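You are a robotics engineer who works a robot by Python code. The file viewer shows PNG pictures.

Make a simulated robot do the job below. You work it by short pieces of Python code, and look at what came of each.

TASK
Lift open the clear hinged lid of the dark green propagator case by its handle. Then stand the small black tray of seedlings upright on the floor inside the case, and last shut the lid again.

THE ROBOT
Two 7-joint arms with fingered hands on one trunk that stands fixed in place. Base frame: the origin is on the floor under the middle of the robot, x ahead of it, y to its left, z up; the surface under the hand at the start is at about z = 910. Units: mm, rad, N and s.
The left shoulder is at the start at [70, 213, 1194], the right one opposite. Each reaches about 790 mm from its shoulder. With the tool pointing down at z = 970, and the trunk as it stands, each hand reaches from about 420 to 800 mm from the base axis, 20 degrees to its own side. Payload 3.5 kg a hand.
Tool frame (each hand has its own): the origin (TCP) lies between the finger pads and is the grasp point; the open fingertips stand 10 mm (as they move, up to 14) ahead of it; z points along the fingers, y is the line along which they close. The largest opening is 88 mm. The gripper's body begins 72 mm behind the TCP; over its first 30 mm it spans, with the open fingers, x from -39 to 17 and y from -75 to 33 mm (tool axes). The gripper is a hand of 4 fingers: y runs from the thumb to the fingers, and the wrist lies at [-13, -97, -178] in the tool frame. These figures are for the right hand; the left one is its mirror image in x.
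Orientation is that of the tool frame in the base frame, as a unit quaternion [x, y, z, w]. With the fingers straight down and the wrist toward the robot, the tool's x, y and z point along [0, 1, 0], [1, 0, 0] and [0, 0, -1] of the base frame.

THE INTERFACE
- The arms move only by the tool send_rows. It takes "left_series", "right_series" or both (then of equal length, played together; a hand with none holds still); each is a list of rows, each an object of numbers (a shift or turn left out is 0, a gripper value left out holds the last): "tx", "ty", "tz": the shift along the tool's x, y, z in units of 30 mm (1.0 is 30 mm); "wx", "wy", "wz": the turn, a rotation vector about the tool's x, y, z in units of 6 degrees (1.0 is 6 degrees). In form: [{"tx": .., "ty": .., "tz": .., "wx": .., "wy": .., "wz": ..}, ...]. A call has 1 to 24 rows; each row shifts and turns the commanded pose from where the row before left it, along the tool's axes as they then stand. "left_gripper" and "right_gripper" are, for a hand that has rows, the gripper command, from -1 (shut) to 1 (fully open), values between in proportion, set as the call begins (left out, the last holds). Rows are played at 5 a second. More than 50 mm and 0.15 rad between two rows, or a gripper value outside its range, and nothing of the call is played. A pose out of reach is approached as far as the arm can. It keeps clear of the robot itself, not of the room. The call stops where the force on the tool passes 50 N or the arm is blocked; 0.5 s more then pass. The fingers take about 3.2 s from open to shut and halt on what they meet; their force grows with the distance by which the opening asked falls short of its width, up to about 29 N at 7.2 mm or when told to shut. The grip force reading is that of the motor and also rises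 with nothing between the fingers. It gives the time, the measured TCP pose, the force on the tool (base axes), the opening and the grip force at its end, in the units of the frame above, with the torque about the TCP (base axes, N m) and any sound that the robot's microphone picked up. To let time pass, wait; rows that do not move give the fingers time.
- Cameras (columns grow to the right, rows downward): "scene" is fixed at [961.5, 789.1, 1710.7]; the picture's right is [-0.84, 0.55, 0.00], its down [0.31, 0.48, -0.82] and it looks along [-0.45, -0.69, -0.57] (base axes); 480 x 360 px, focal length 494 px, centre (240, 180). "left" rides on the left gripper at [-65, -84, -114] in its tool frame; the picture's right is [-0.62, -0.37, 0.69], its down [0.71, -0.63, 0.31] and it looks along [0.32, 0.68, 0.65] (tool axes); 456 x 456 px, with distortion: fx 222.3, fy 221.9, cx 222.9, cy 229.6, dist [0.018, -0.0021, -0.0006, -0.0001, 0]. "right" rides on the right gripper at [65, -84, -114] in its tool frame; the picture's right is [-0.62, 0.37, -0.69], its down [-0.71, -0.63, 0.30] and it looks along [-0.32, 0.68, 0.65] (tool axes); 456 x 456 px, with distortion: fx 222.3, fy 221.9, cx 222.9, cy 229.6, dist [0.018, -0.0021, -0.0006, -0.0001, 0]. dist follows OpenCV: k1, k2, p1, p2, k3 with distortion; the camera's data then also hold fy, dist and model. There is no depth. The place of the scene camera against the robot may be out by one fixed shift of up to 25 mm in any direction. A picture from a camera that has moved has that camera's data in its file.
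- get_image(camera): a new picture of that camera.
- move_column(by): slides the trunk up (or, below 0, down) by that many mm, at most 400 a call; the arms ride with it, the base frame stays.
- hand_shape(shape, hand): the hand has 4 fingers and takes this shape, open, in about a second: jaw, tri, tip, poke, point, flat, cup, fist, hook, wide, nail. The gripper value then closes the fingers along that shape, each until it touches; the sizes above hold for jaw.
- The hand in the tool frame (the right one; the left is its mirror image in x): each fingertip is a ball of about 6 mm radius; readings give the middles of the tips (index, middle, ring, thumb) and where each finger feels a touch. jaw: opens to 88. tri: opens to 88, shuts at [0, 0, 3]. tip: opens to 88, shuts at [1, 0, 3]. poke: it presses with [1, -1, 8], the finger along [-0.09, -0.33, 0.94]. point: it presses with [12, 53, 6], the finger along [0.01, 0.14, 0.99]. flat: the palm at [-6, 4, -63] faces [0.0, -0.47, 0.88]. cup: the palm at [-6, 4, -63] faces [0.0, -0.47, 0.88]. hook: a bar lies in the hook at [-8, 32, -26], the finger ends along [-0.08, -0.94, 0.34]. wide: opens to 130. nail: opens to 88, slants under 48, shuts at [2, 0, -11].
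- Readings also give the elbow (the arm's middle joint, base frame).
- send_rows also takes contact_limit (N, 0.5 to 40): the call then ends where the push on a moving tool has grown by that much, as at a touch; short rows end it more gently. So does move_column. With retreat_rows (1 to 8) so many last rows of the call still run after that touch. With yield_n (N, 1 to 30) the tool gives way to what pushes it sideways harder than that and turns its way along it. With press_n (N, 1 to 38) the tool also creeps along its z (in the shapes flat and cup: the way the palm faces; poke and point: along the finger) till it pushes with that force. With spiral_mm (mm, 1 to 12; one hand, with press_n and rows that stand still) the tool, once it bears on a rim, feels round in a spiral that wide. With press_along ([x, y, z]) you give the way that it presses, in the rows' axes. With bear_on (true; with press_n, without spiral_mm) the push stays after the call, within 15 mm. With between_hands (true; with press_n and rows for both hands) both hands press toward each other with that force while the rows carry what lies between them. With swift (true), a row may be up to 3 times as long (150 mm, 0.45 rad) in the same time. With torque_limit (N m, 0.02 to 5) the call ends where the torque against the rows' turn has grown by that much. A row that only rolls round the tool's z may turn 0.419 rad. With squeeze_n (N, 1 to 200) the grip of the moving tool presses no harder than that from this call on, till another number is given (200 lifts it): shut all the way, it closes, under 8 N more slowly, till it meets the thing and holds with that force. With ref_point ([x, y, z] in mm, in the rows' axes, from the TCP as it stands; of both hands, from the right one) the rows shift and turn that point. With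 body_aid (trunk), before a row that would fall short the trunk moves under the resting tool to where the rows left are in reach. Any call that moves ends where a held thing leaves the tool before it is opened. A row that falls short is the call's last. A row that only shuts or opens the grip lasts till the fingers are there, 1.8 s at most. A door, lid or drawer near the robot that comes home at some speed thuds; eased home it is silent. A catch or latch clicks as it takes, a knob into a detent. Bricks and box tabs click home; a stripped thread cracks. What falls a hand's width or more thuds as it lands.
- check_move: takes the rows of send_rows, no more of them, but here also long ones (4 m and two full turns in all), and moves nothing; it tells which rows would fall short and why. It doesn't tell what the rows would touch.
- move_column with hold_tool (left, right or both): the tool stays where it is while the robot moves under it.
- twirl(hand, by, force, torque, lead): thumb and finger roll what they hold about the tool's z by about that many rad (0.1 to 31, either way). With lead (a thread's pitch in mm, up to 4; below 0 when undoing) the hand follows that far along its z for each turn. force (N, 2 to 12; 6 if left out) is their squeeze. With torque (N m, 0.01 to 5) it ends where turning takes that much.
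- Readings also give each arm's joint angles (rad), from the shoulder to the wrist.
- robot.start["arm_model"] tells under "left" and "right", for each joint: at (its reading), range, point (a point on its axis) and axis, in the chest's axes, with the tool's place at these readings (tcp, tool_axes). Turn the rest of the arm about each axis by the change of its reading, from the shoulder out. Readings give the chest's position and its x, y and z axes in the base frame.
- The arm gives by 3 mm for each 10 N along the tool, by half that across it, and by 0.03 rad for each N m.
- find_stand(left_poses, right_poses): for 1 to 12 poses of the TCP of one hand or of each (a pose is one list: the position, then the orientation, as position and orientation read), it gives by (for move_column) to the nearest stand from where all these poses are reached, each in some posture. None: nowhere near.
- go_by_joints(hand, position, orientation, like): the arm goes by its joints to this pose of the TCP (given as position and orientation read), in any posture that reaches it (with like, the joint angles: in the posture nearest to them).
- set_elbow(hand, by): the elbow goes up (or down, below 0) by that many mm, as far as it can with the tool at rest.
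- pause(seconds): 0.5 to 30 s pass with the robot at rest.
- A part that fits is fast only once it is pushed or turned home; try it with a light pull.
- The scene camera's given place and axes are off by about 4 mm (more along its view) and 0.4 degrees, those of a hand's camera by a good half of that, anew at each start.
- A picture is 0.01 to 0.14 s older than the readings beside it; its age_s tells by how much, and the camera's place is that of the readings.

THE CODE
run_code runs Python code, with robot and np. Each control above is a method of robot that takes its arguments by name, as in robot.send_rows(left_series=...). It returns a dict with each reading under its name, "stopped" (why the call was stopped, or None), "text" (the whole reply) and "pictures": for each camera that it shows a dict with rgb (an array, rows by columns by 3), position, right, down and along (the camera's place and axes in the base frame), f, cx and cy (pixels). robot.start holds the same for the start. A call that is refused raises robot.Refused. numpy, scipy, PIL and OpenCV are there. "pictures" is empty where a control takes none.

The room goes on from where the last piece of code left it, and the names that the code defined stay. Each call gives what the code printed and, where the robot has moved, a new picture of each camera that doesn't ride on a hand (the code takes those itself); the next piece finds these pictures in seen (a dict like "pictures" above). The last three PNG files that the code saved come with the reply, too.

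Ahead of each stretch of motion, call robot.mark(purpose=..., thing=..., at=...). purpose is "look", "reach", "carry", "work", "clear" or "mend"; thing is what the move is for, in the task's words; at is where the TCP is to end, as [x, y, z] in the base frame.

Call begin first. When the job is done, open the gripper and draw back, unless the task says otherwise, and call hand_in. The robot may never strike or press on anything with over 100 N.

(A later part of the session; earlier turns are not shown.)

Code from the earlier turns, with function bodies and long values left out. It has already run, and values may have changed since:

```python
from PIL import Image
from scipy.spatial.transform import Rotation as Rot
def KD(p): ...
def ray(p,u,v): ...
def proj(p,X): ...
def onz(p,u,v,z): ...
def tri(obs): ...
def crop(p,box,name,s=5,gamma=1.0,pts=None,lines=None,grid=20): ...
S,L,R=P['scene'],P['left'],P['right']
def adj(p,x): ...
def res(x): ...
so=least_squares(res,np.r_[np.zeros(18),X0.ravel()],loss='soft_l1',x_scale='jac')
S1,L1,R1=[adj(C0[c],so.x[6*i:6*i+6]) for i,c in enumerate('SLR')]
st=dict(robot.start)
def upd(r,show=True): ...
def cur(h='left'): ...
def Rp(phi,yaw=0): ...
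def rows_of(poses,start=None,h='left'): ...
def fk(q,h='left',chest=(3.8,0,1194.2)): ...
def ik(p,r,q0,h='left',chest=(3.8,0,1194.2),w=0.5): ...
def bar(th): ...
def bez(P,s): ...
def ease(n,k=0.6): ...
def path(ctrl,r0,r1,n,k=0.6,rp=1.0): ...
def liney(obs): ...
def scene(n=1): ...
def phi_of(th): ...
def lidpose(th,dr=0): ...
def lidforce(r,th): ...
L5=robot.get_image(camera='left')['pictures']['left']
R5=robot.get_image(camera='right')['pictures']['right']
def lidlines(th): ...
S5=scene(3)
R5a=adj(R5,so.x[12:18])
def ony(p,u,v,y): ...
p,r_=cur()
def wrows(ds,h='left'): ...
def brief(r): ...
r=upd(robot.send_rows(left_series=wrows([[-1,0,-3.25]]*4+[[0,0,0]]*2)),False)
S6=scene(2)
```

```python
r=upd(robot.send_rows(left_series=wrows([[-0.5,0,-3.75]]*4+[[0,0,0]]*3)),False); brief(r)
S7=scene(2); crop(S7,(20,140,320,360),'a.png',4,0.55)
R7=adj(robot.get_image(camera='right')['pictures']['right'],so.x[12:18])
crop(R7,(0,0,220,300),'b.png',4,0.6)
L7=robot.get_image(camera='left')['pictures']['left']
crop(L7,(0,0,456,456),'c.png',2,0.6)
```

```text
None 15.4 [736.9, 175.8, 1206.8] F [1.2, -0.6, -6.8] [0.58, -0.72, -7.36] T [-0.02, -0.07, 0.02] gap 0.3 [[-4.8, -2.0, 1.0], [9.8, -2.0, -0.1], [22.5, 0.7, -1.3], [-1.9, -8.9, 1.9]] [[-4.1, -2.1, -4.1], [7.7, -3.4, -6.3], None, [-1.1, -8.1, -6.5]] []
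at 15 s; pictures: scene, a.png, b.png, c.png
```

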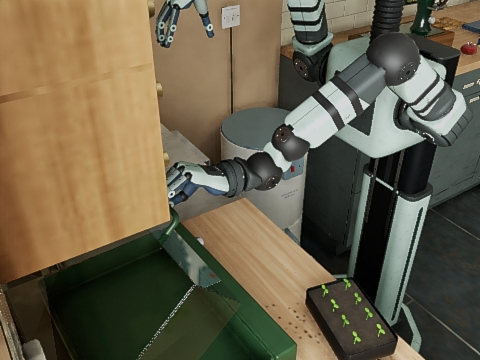

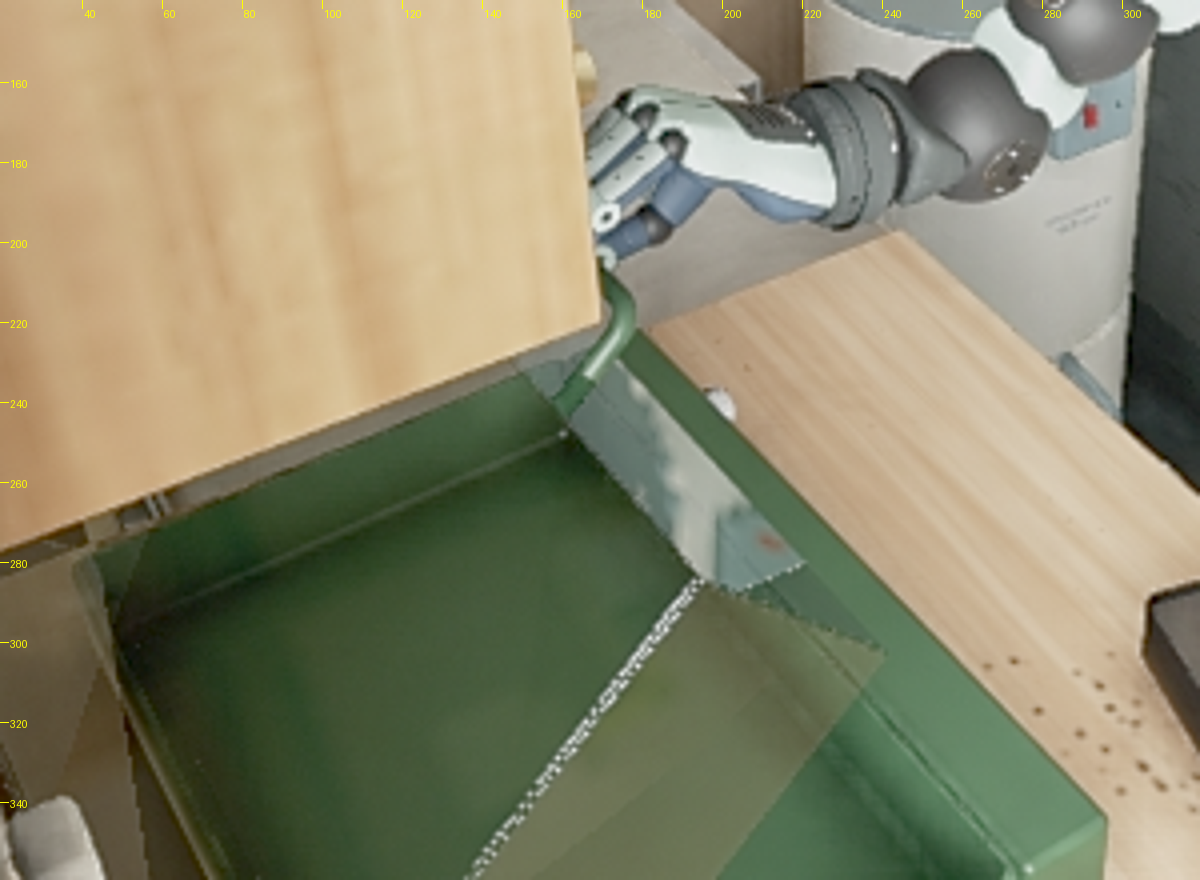

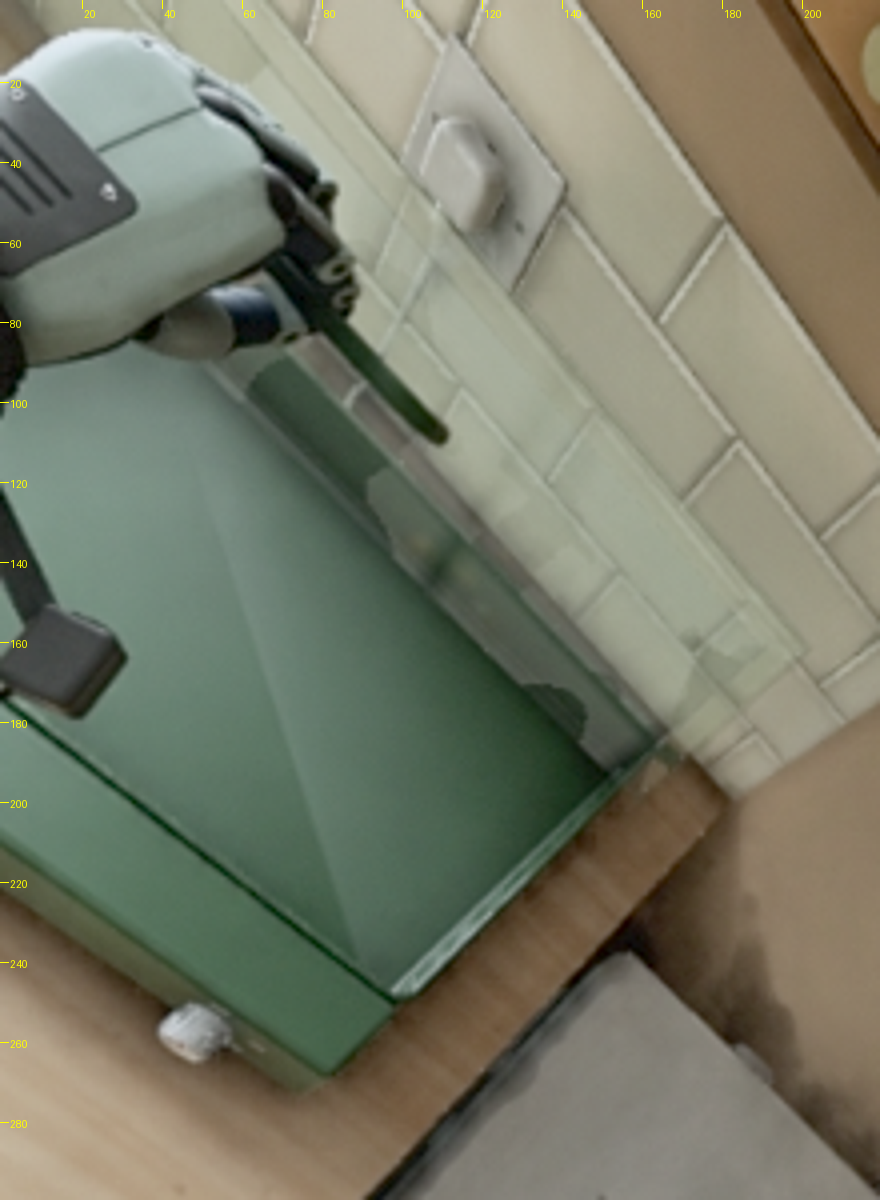

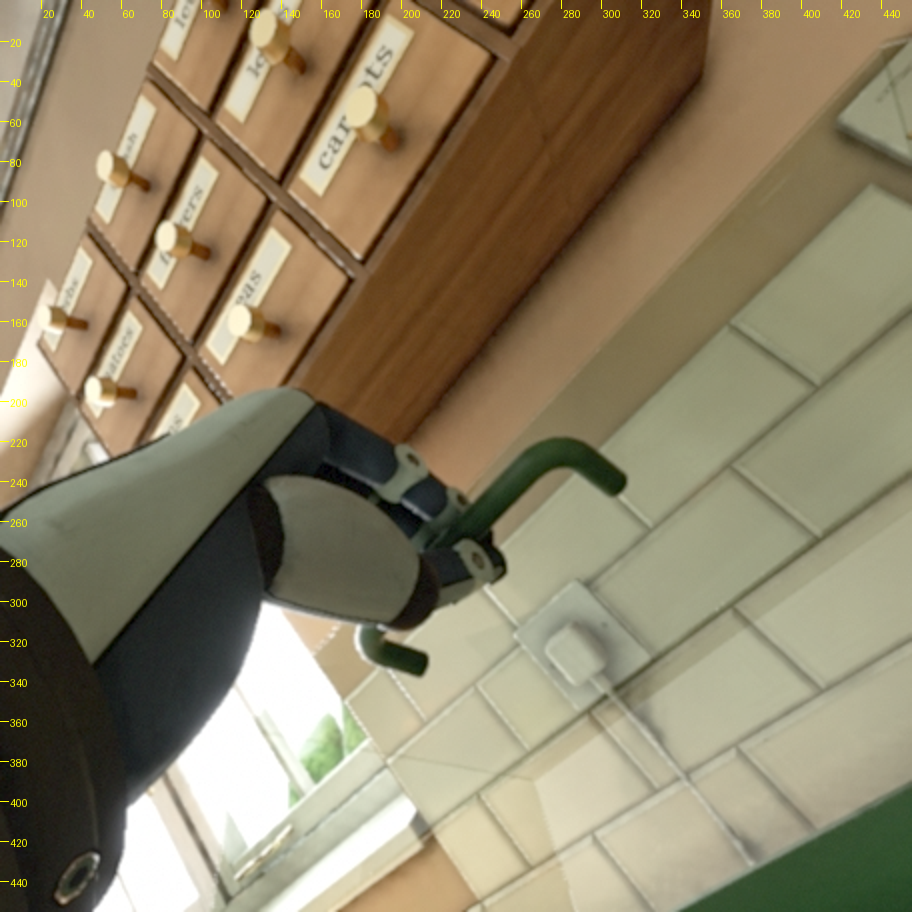

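```python
e=np.array([-0.635,0,0.772]); t=np.array([0.772,0,0.635])
d=-t*9-e*2
robot.mark(purpose='work',thing='clear hinged lid, feel whether it stays open',at=[float(a) for a in cur()[0]+d])
r=upd(robot.send_rows(left_series=wrows([d/3]*3+[[0,0,0]]*5)),False); brief(r)
F=np.array(r['left_mean force']); print('rad',F@e,'tan',F@t)
S8=scene(2); crop(S8,(20,140,320,360),'a.png',4,0.55)
```

```text
None 17.3 [731.9, 175.5, 1201.4] F [3.0, -1.5, -2.4] [3.28, -0.98, -2.67] T [-0.05, -0.02, 0.02] gap 0.0 [[-5.3, -1.1, 1.7], [9.2, -2.8, 0.0], [22.5, 0.7, -1.3], [-1.4, -7.9, 1.8]] [[-4.1, -1.2, -4.6], [7.7, -1.9, -4.6], None, [-2.5, -7.4, -4.6]] []
rad -4.1440399999999995 tan 0.8367099999999997
at 17 s; pictures: scene, a.png
```

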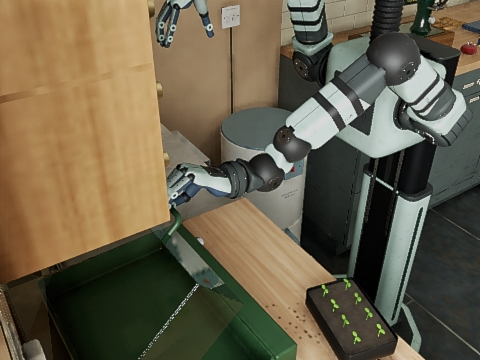

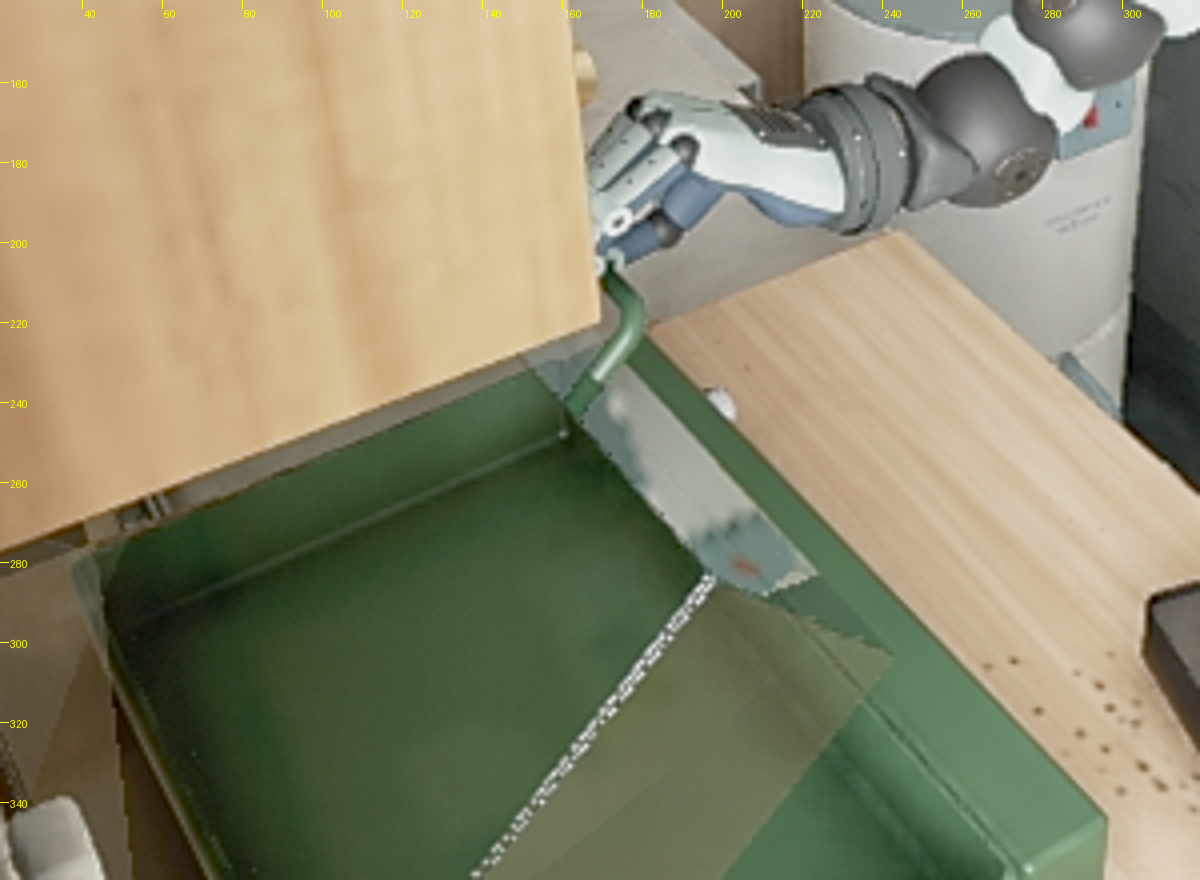

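```python
r=upd(robot.pause(seconds=1.5),False); brief(r)
F=np.array(r['left_mean force']); print('rad',F@e,'tan',F@t)
d=t*7.5
robot.mark(purpose='work',thing='clear hinged lid, lifted open by its handle',at=[float(a) for a in cur()[0]+d])
r=upd(robot.send_rows(left_series=wrows([d/3]*3+[[0,0,0]]*3)),False); brief(r)
F=np.array(r['left_mean force']); print('rad',F@e,'tan',F@t)
S9=scene(2); crop(S9,(140,180,260,320),'a.png',6,0.55,grid=10)
robot.mark(purpose='clear',thing='handle of the clear hinged lid',at=[float(a) for a in cur()[0]])
r=upd(robot.send_rows(left_series=[{}],left_gripper=-0.36),False); brief(r)
S10=scene(2); crop(S10,(140,180,260,320),'b.png',6,0.55,grid=10)
L10=robot.get_image(camera='left')['pictures']['left']
r=upd(robot.pause(seconds=2),False); brief(r)
L11=robot.get_image(camera='left')['pictures']['left']
crop(L10,(160,190,340,360),'c1.png',3,0.6);crop(L11,(160,190,340,360),'c2.png',3,0.6)
def side(names,out):
    ims=[Image.open(n) for n in names]; W=Image.new('RGB',(sum(i.width for i in ims),max(i.height for i in ims))); x=0
    for i in ims: W.paste(i,(x,0)); x+=i.width
    W.save(out)
side(['a.png','b.png'],'d.png'); side(['c1.png','c2.png'],'e.png')
import os
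for n in('a.png','b.png','c1.png','c2.png'): os.remove(n)
```

```text
None 18.8 [731.7, 175.5, 1201.4] F [3.8, -0.2, -2.4] [3.06, -1.1, -2.28] T [-0.02, -0.01, 0.01] gap 0.0 [[-5.3, -1.2, 1.0], [9.2, -2.8, 0.0], [22.5, 0.7, -1.3], [-1.2, -8.9, 3.3]] [[-4.8, -1.8, -3.9], [8.0, -2.5, -4.8], None, [-2.3, -8.6, -6.0]] []
rad -3.7032599999999998 tan 0.9145200000000001
None 20.1 [735.4, 176.1, 1205.5] F [-0.5, -1.9, -4.4] [-0.76, -1.59, -4.54] T [0.0, -0.04, 0.07] gap 0.0 [[-5.0, -3.1, 0.3], [8.5, -4.0, -0.2], [22.5, 0.7, -1.3], [-2.2, -10.3, 2.6]] [[-3.9, -2.7, -3.0], [8.0, -3.3, -6.0], None, [-1.4, -9.3, -5.1]] []
rad -3.0222800000000003 tan -3.46962
None 22.2 [735.1, 176.5, 1205.6] F [-0.4, 0.1, 1.0] [0.37, -0.38, -1.35] T [0.0, 0.0, 0.02] gap 27.5 [[-4.4, 18.9, 4.2], [9.3, 19.9, 3.5], [23.5, 19.2, 0.1], [-0.5, -21.0, 1.6]] None []
None 24.2 [735.1, 176.5, 1205.7] F [-0.2, 0.3, -0.1] [0.05, 0.03, -0.09] T [-0.03, 0.0, -0.01] gap 28.1 [[-5.0, 19.7, 3.0], [9.3, 19.9, 3.5], [23.5, 19.2, 0.1], [0.0, -21.3, 2.9]] None []
at 24 s; pictures: scene, d.png, e.png
```

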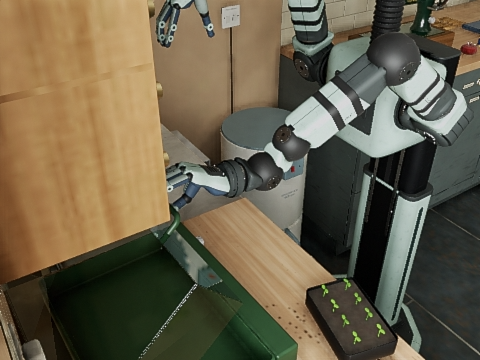

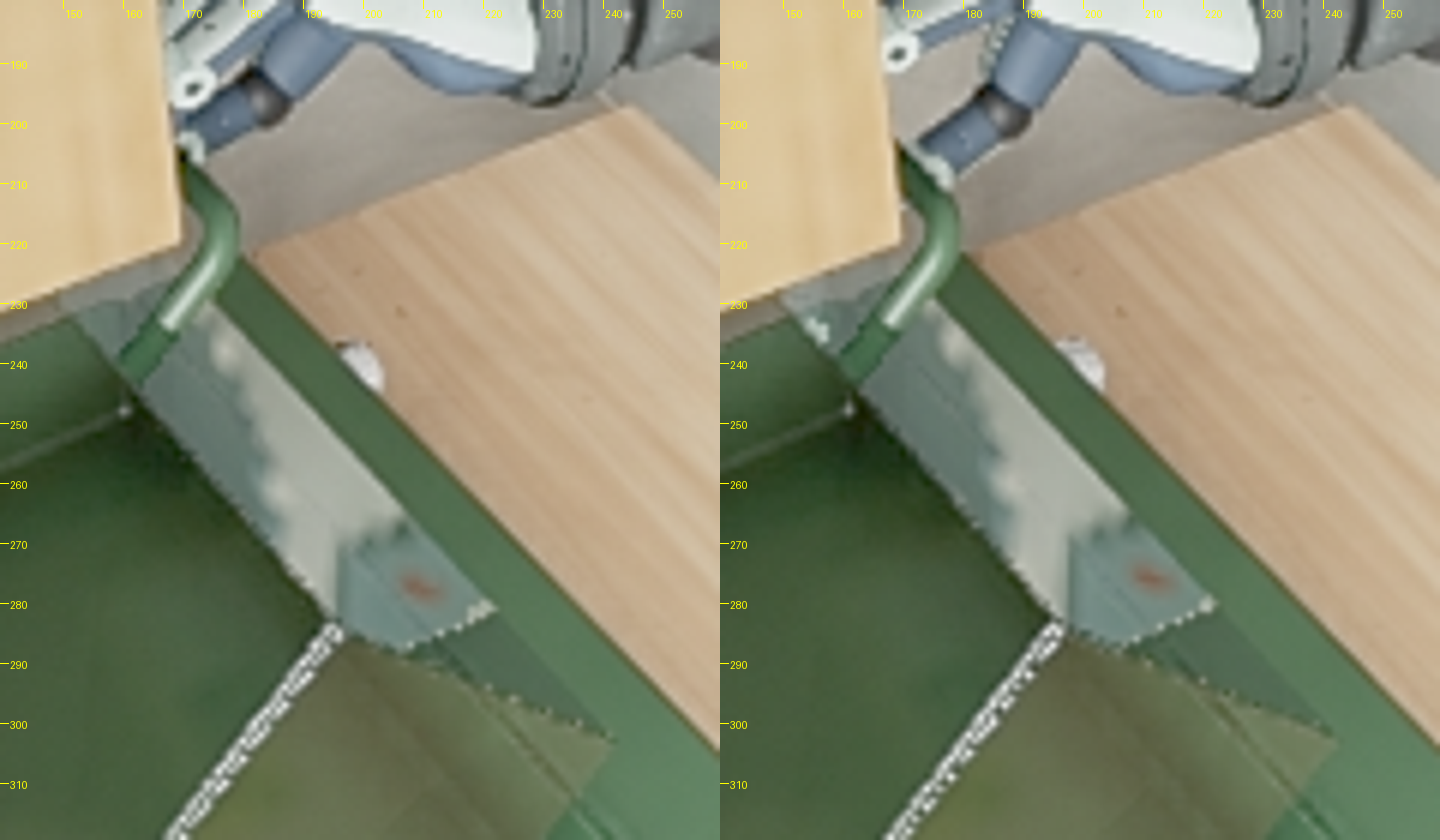

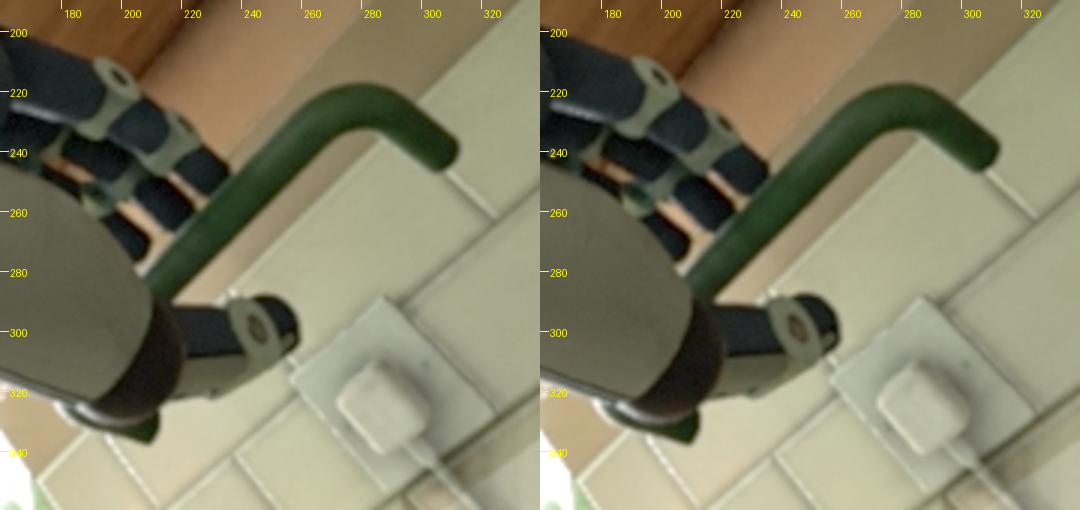

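```python
REL=cur(); REL_L=L11
S11=scene(3)
p,r_=cur()
print('hand outline in tool frame')
for u,v in[(172,157),(180,158),(195,160),(210,162),(222,158.5),(235,157),(250,156),(262,153)]:
    X=ony(S7,u,v+3 if u<200 else v,187); print((u,v),r_.inv().apply(X-p).round())
print('lid corner',ony(S11,240.5,302.3,380),ony(S11,240.5,302.3,377))
print('FL',onz(S11,295.7,344,968),'FR',onz(S11,178.5,221.5,967),onz(R7,80,268,967))
print('inner edge R',onz(R7,99,249.5,967),onz(R7,0,173.5,967))
print('inner edge S',onz(S11,273,356,967),onz(S11,236,314,967))
crop(S11,(150,270,310,360),'a.png',7,0.55,grid=10)
def traylines(c,yaw,w,l,z0,z1):
    Q=Rot.from_euler('z',yaw,degrees=True); out=[]
    for z in(z0,z1): out.append([np.r_[c,z]+Q.apply([a*w/2,b*l/2,0]) for a,b in[(1,1),(1,-1),(-1,-1),(-1,1),(1,1)]])
    return out
TC=np.array([452.4,370.2]); TY=-13.6
crop(S11,(290,260,420,360),'b.png',8,0.6,grid=10,lines=traylines(TC,TY,104,164,910,949))
crop(L1,(295,255,450,375),'c.png',7,0.6,grid=10,lines=traylines(TC,TY,104,164,910,949)[1:])
```

```text
hand outline in tool frame
(172, 157) [ 11.  60. -63.]
(180, 158) [ 11.  48. -72.]
(195, 160) [ 11.  24. -88.]
(210, 162) [  11.    4. -109.]
(222, 158.5) [  11.   -8. -128.]
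(235, 157) [  11.  -25. -148.]
(250, 156) [  11.  -47. -171.]
(262, 153) [  11.  -62. -192.]
lid corner [ 708.8  380.  1150.8] [ 706.9  377.  1146.7]
FL [592.1520553  378.33923229 968.        ] FR [608.55749851 -33.5199157  967.        ] [604.07566939 -32.10486267 967.        ]
inner edge R [656.8118736  -30.37454045 967.        ] [646.38316025 183.68722689 967.        ]
inner edge S [639.36009129 375.56240724 967.        ] [643.2641909  264.78189157 967.        ]
at 24 s; pictures: a.png, b.png, c.png
```

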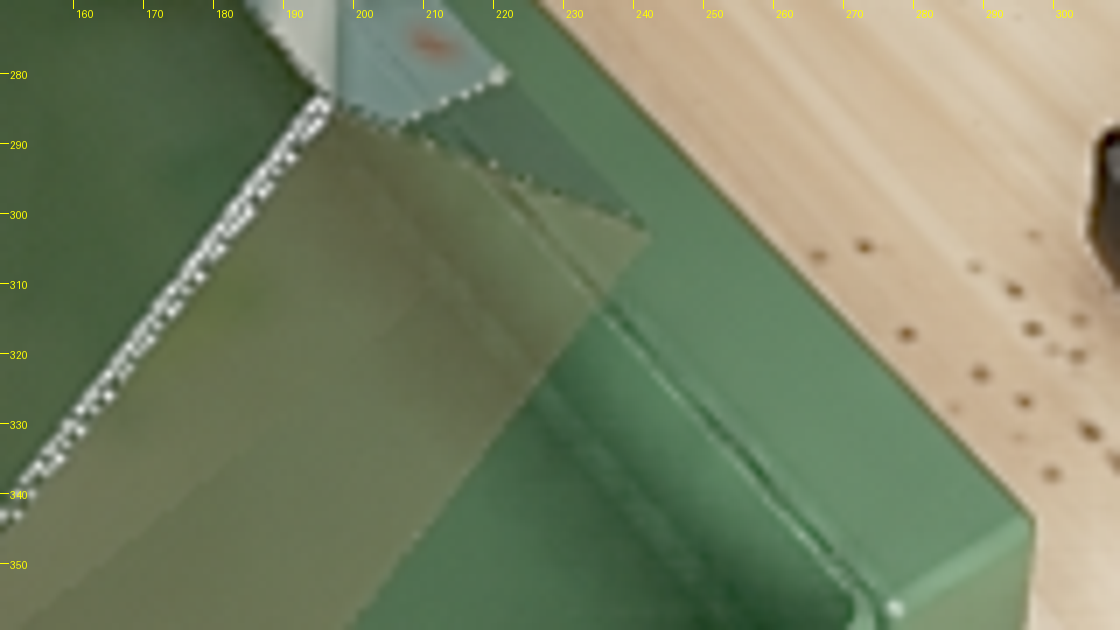

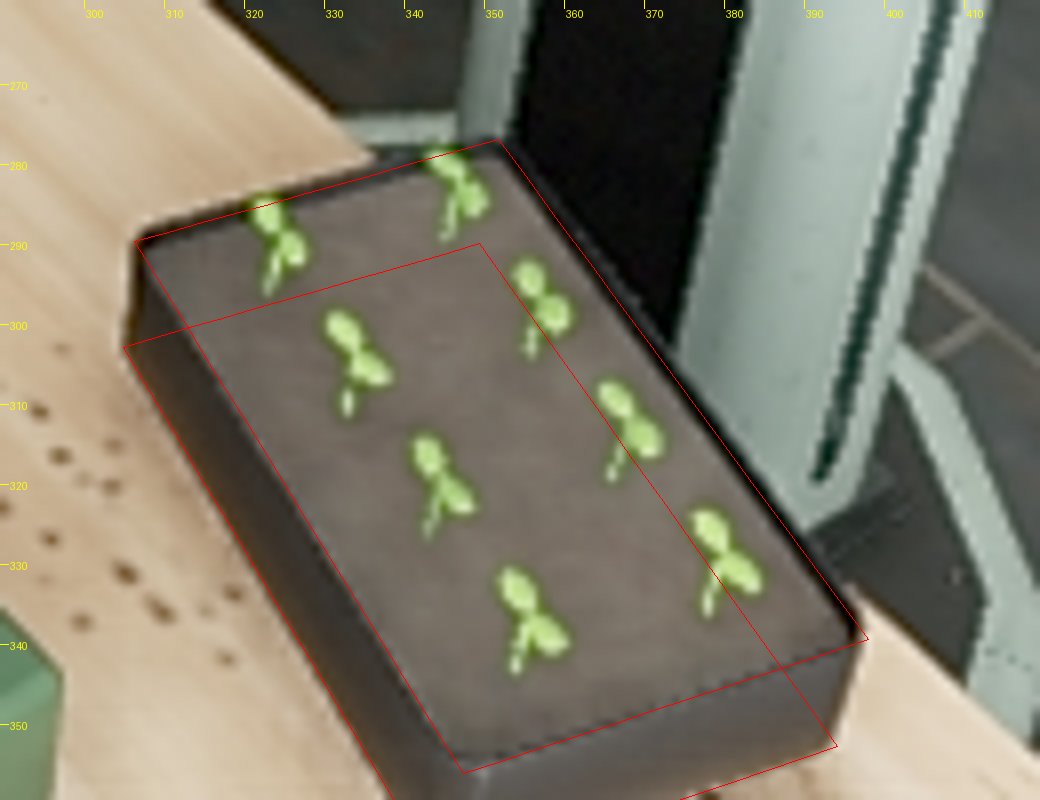

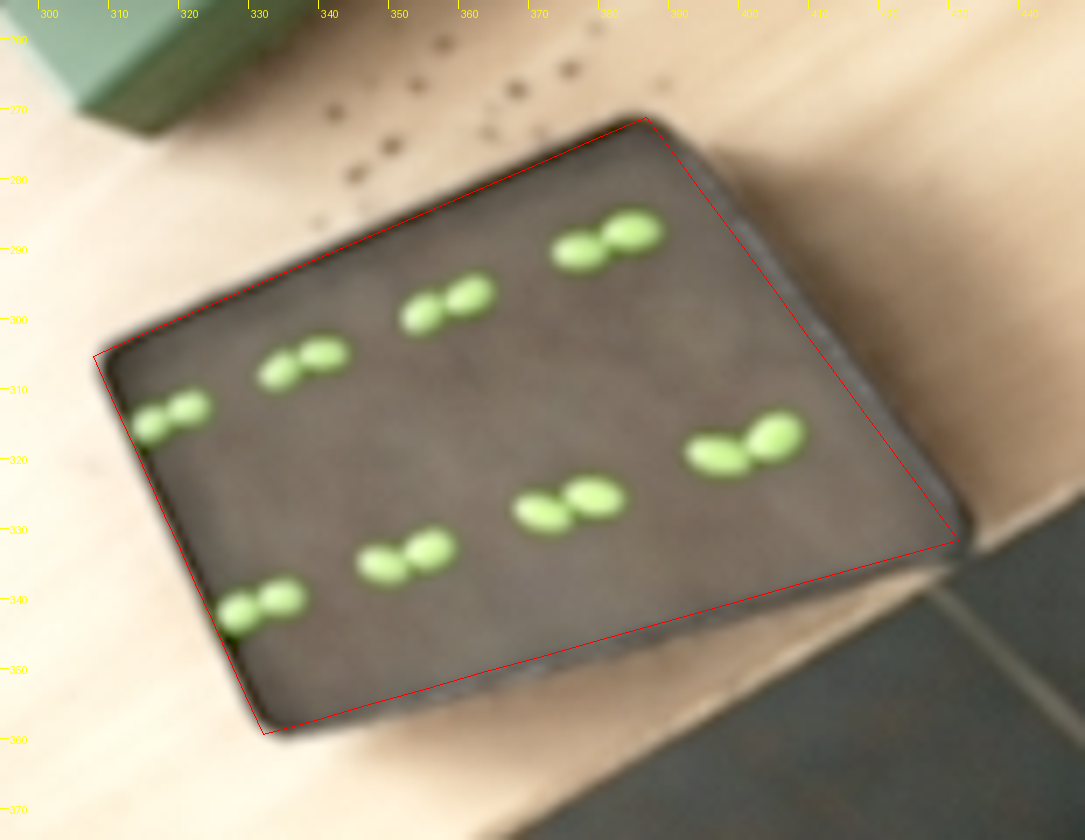

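```python
TC=np.array([451.6,369.6])
PH=87
Rg=Rp(PH,TY)
G=np.r_[TC,924]-Rg.apply([4,0,0])
preG=G+[0,0,75]
p0,r0=cur()
toTray=path([p0,[650,176,1235],[470,366,1190],preG],r0,Rg,17,rp=1.15)
print(robot.check_move(left_series=rows_of(toTray+[(G,Rg)]))['text'])
Rin=Rp(PH,2)
seq=toTray[1::2]+[(preG,Rg),(G,Rg),(G+[0,0,70],Rg),([590,290,995],Rp(PH,-5)),([725,230,992],Rin),([745,230,930],Rin)]
print(robot.check_move(left_series=rows_of(seq))['text'])
print([ (a.round().tolist()) for a,b in toTray])
print(max(np.linalg.norm([k['wx'],k['wy'],k['wz']])*np.radians(6) for k in rows_of(toTray)),max(np.linalg.norm([k['tx'],k['ty'],k['tz']])*30 for k in rows_of(toTray)))
```

```text
every row is in reach
left fingertips at the last pose, as now bent (base frame): [[471.0, 355.0, 917.0], [474.0, 369.0, 917.0], [477.0, 382.0, 920.0], [432.0, 369.0, 915.0]]
every row is in reach
left fingertips at the last pose, as now bent (base frame): [[767.0, 225.0, 925.0], [767.0, 239.0, 925.0], [766.0, 253.0, 927.0], [726.0, 228.0, 922.0]]
[[722.0, 178.0, 1209.0], [705.0, 182.0, 1212.0], [684.0, 191.0, 1214.0], [661.0, 204.0, 1213.0], [637.0, 219.0, 1209.0], [611.0, 237.0, 1203.0], [586.0, 257.0, 1194.0], [561.0, 277.0, 1181.0], [538.0, 296.0, 1165.0], [516.0, 315.0, 1146.0], [497.0, 331.0, 1124.0], [482.0, 344.0, 1101.0], [470.0, 354.0, 1076.0], [461.0, 360.0, 1052.0], [455.0, 364.0, 1030.0], [452.0, 365.0, 1012.0], [451.0, 366.0, 999.0]]
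0.08370377321837134 34.530153823304936
at 24 s; pictures: scene
```

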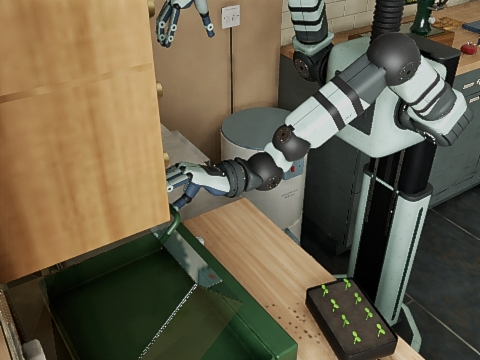

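```python
robot.mark(purpose='reach',thing='small black tray of seedlings',at=[float(a) for a in preG])
r=upd(robot.send_rows(left_series=rows_of(toTray),left_gripper=1)); brief(r)
r=upd(robot.hand_shape(shape='wide',hand='left')); brief(r)
L12=robot.get_image(camera='left')['pictures']['left']
crop(L12,(0,0,456,456),'a.png',2,0.7,lines=traylines(TC,TY,105,165,910,948))
S12=scene(2); p,r_=cur()
crop(S12,(270,190,450,360),'b.png',5,0.6,grid=10,pts=p+r_.apply(st['left_fingertips']))
R12=adj(robot.get_image(camera='right')['pictures']['right'],so.x[12:18])
crop(R12,(0,0,220,300),'c.png',4,0.6)
```

```text
{'stopped': None, 't': 28.1, 'left_position': [453.8, 366.0, 995.2], 'left_orientation': [0.786, 0.617, 0.017, 0.024], 'left_wrist_force': [0.3, 0.1, -0.3], 'left_wrist_torque': [-0.02, 0.0, -0.01], 'left_finger_gap': 82.2, 'left_grasp_force': 0.0, 'left_joint angles': [2.569, 0.302, -0.682, 2.103, -0.696, 0.066, -0.803], 'left_elbow': [236.5, 317.4, 1414.9]}
None 28.1 [453.8, 366.0, 995.2] F [0.3, 0.1, -0.3] None T [-0.02, 0.0, -0.01] gap 82.2 [[-5.4, 49.9, 2.4], [8.9, 51.2, 3.2], [22.5, 51.5, -0.2], [-0.1, -51.2, 1.2]] None []
{'stopped': None, 't': 29.0, 'left_position': [452.5, 365.1, 994.3], 'left_orientation': [0.786, 0.618, 0.017, 0.024], 'left_wrist_force': [-0.2, -0.1, 0.3], 'left_wrist_torque': [-0.01, -0.01, 0.0], 'left_finger_gap': 127.9, 'left_grasp_force': 0.0, 'left_joint angles': [2.569, 0.302, -0.681, 2.101, -0.695, 0.068, -0.801], 'left_elbow': [239.7, 319.1, 1411.7]}
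None 29.0 [452.5, 365.1, 994.3] F [-0.2, -0.1, 0.3] None T [-0.01, -0.01, 0.0] gap 127.9 [[-4.8, 70.1, -12.4], [8.7, 69.1, -9.9], [23.3, 67.6, -11.5], [1.3, -69.9, -11.6]] None []
at 29 s; pictures: scene, a.png, b.png, c.png
```

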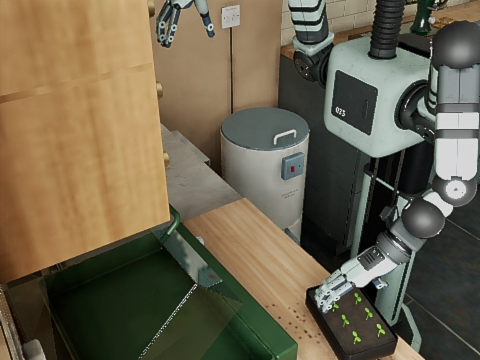

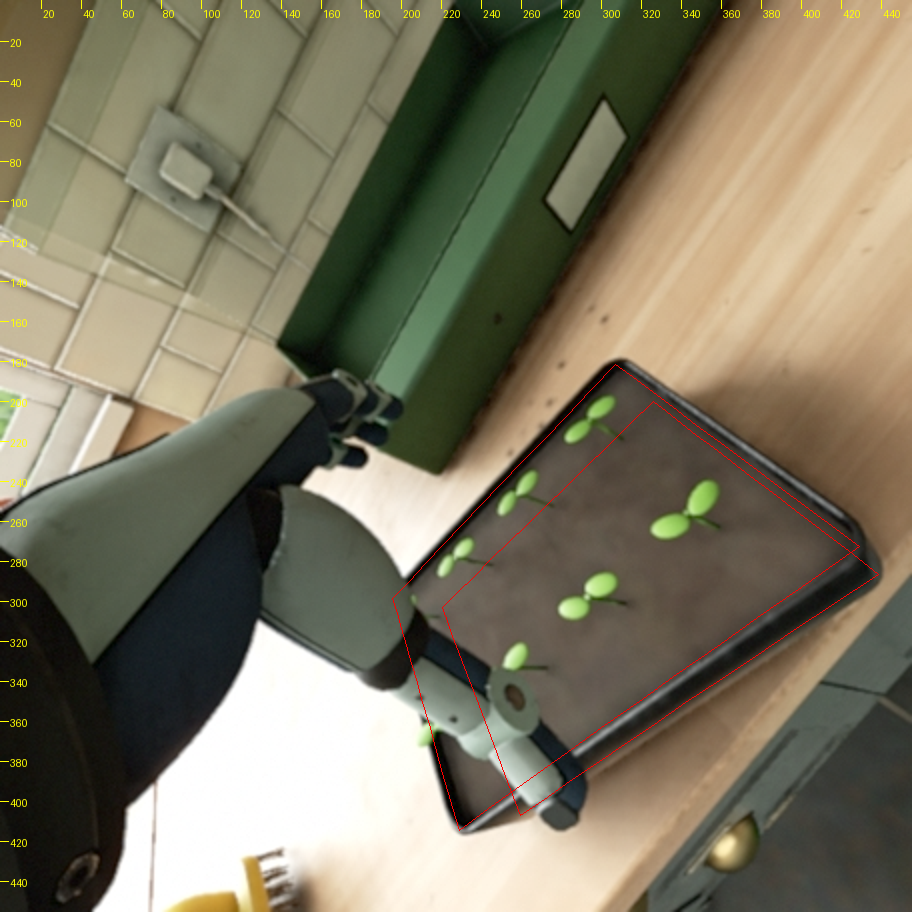

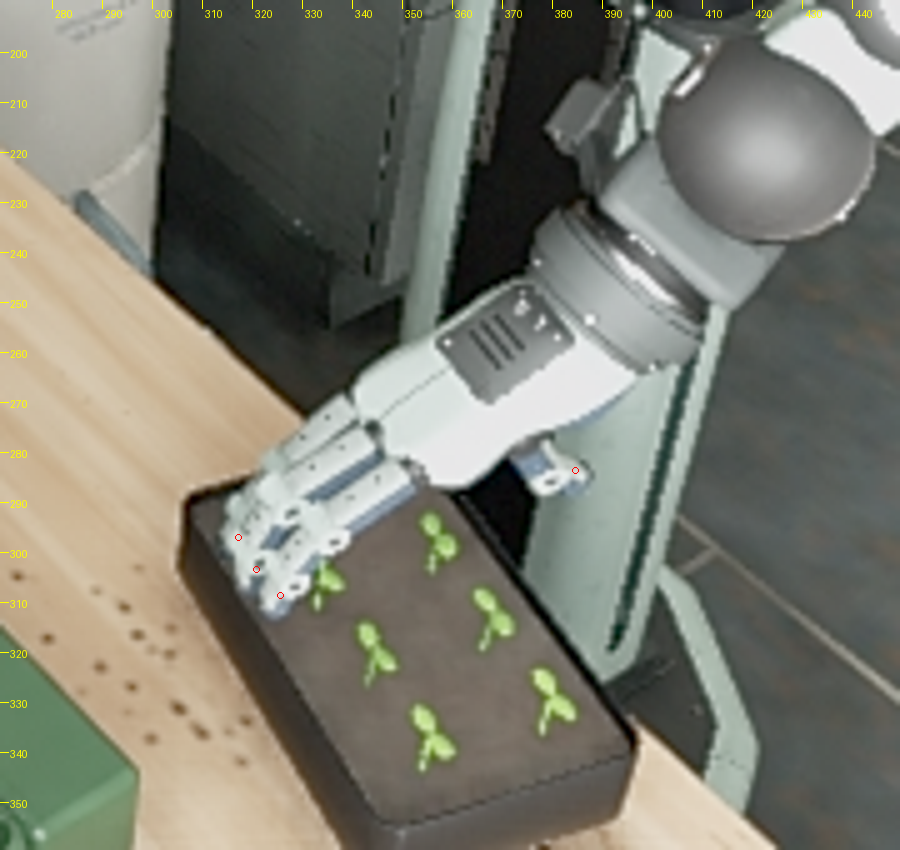

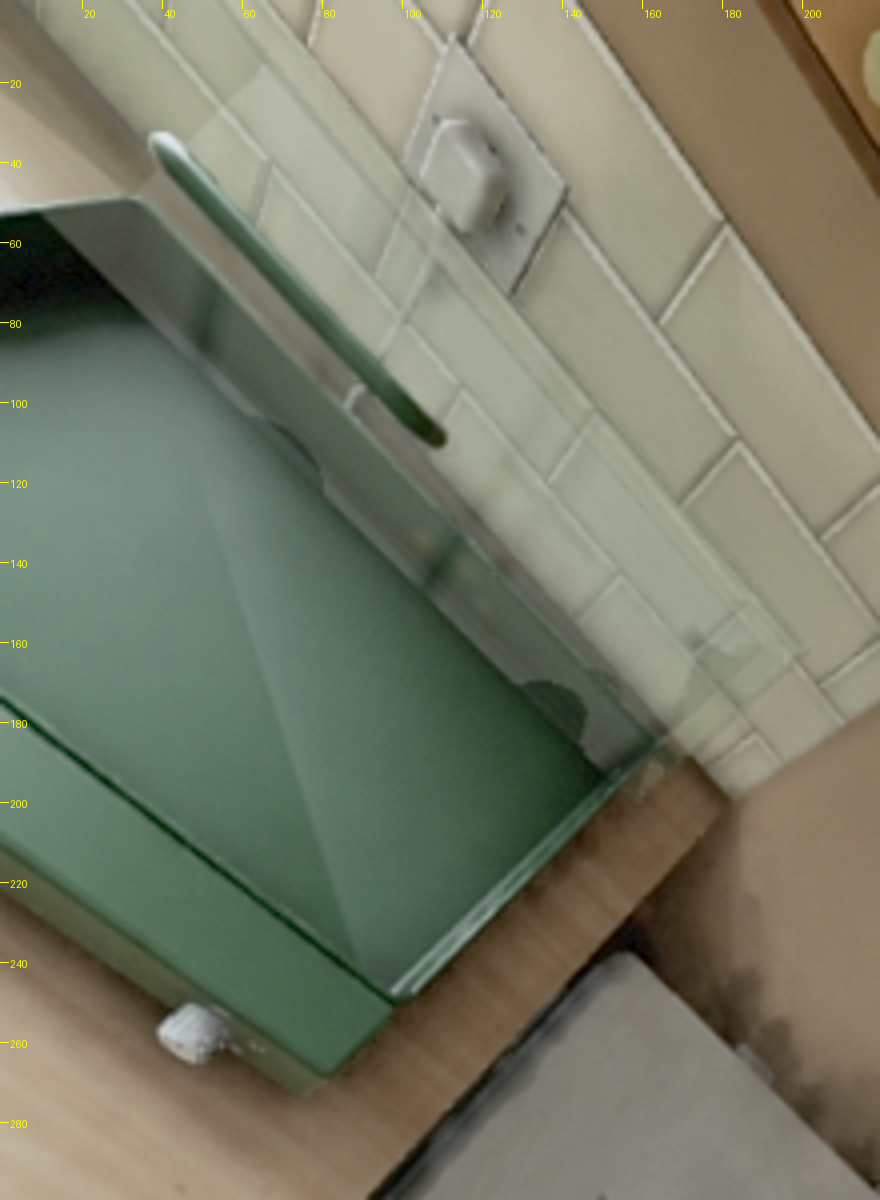

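```python
TC=np.array([451.0,369.2])
G=np.r_[TC,925]-Rg.apply([4,0,0])
p0,r0=cur()
robot.mark(purpose='reach',thing='small black tray of seedlings',at=[float(a) for a in G])
r=upd(robot.send_rows(left_series=rows_of(path([p0,G+[0,0,45],G],r0,Rg,8)))); brief(r)
if r['stopped'] is None and np.linalg.norm(r['left_wrist_force'])<3:
    r=upd(robot.send_rows(left_series=[{}],left_gripper=-1,squeeze_n=20)); brief(r)
L13=robot.get_image(camera='left')['pictures']['left']
crop(L13,(0,0,456,456),'a.png',2,0.7)
S13=scene(2); p,r_=cur()
crop(S13,(270,190,450,360),'b.png',5,0.6,grid=10)
```

```text
{'stopped': None, 't': 31.1, 'left_position': [449.4, 364.8, 933.1], 'left_orientation': [0.784, 0.621, 0.01, 0.01], 'left_wrist_force': [-2.4, 0.4, 20.5], 'left_wrist_torque': [0.3, 1.11, 0.05], 'left_finger_gap': 129.5, 'left_grasp_force': 0.1, 'left_joint angles': [2.381, 0.379, -0.599, 2.053, -0.675, 0.188, -0.843], 'left_elbow': [271.6, 335.9, 1371.7]}
None 31.1 [449.4, 364.8, 933.1] F [-2.4, 0.4, 20.5] None T [0.3, 1.11, 0.05] gap 129.5 [[-4.8, 70.1, -12.4], [8.6, 70.9, -11.6], [23.7, 71.5, -14.0], [-0.3, -70.3, -13.7]] [None, None, None, [0.8, -54.6, -17.8]] []
at 31 s; pictures: scene, a.png, b.png
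```

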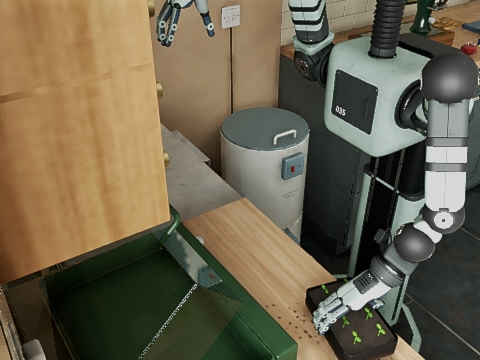

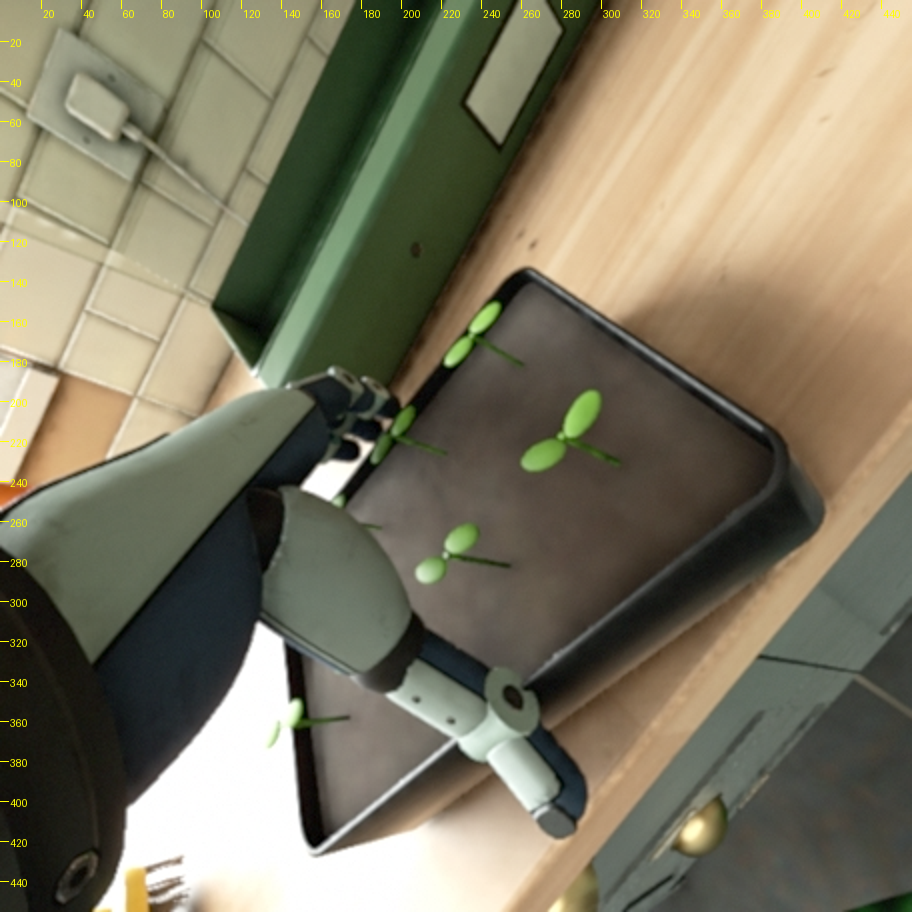

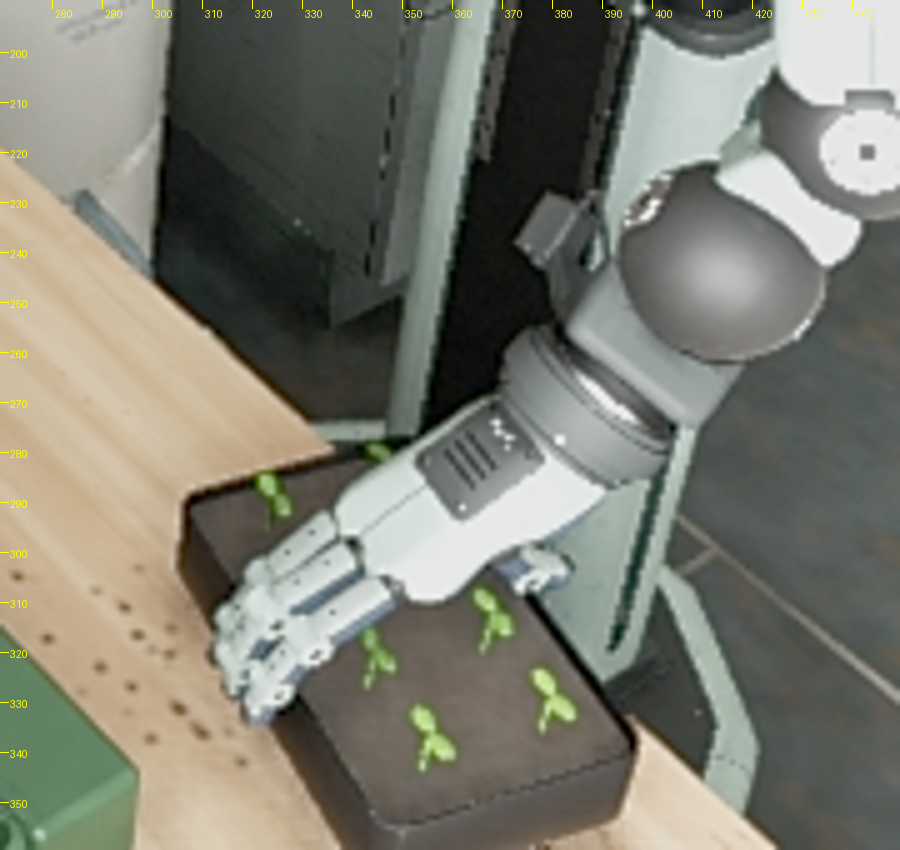

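```python
def ontool(pic,u,v,pose,x):
    o,d=ray(pic,u,v); p,r_=pose; o=r_.inv().apply(o-p); d=r_.inv().apply(d); return (o+d*(x-o[0])/d[0]).round(1)
pose12=(np.array([452.5,365.1,994.3]),Rot.from_quat([0.786,0.618,0.017,0.024]))
pose0=(np.array(robot.start['left_position']),Rot.from_quat(robot.start['left_orientation']))
poseR=(np.array(robot.start['right_position']),Rot.from_quat(robot.start['right_orientation']))
print('ring wide',[ontool(S12,u+1.3,v-1.5,pose12,x).tolist() for u,v,x in[(352,285,30),(336.5,298,30),(328.5,306.8,30),(324.3,310,23.3)]])
print('thumb wide',[ontool(L12,u,v,pose12,0).tolist() for u,v in[(195,325),(250,360),(279,399)]])
print('thumb jaw',[ontool(L,u,v,pose0,0).tolist() for u,v in[(208,311),(250,334),(273,347)]])
crop(S,(140,0,230,60),'a.png',11,0.7,grid=10)
crop(L,(150,180,310,380),'b.png',5,0.5,grid=10)
crop(L13,(130,170,310,430),'c.png',4,0.5,grid=10)
```

```text
ring wide [[30.0, 27.2, -69.0], [30.0, 53.0, -44.8], [30.0, 65.5, -26.6], [23.3, 67.7, -11.8]]
thumb wide [[0.0, -40.6, -49.7], [0.0, -56.6, -24.2], [0.0, -72.7, -16.5]]
thumb jaw [[0.0, -34.2, -39.8], [0.0, -45.3, -16.5], [0.0, -52.2, -2.5]]
at 31 s; pictures: a.png, b.png, c.png
```

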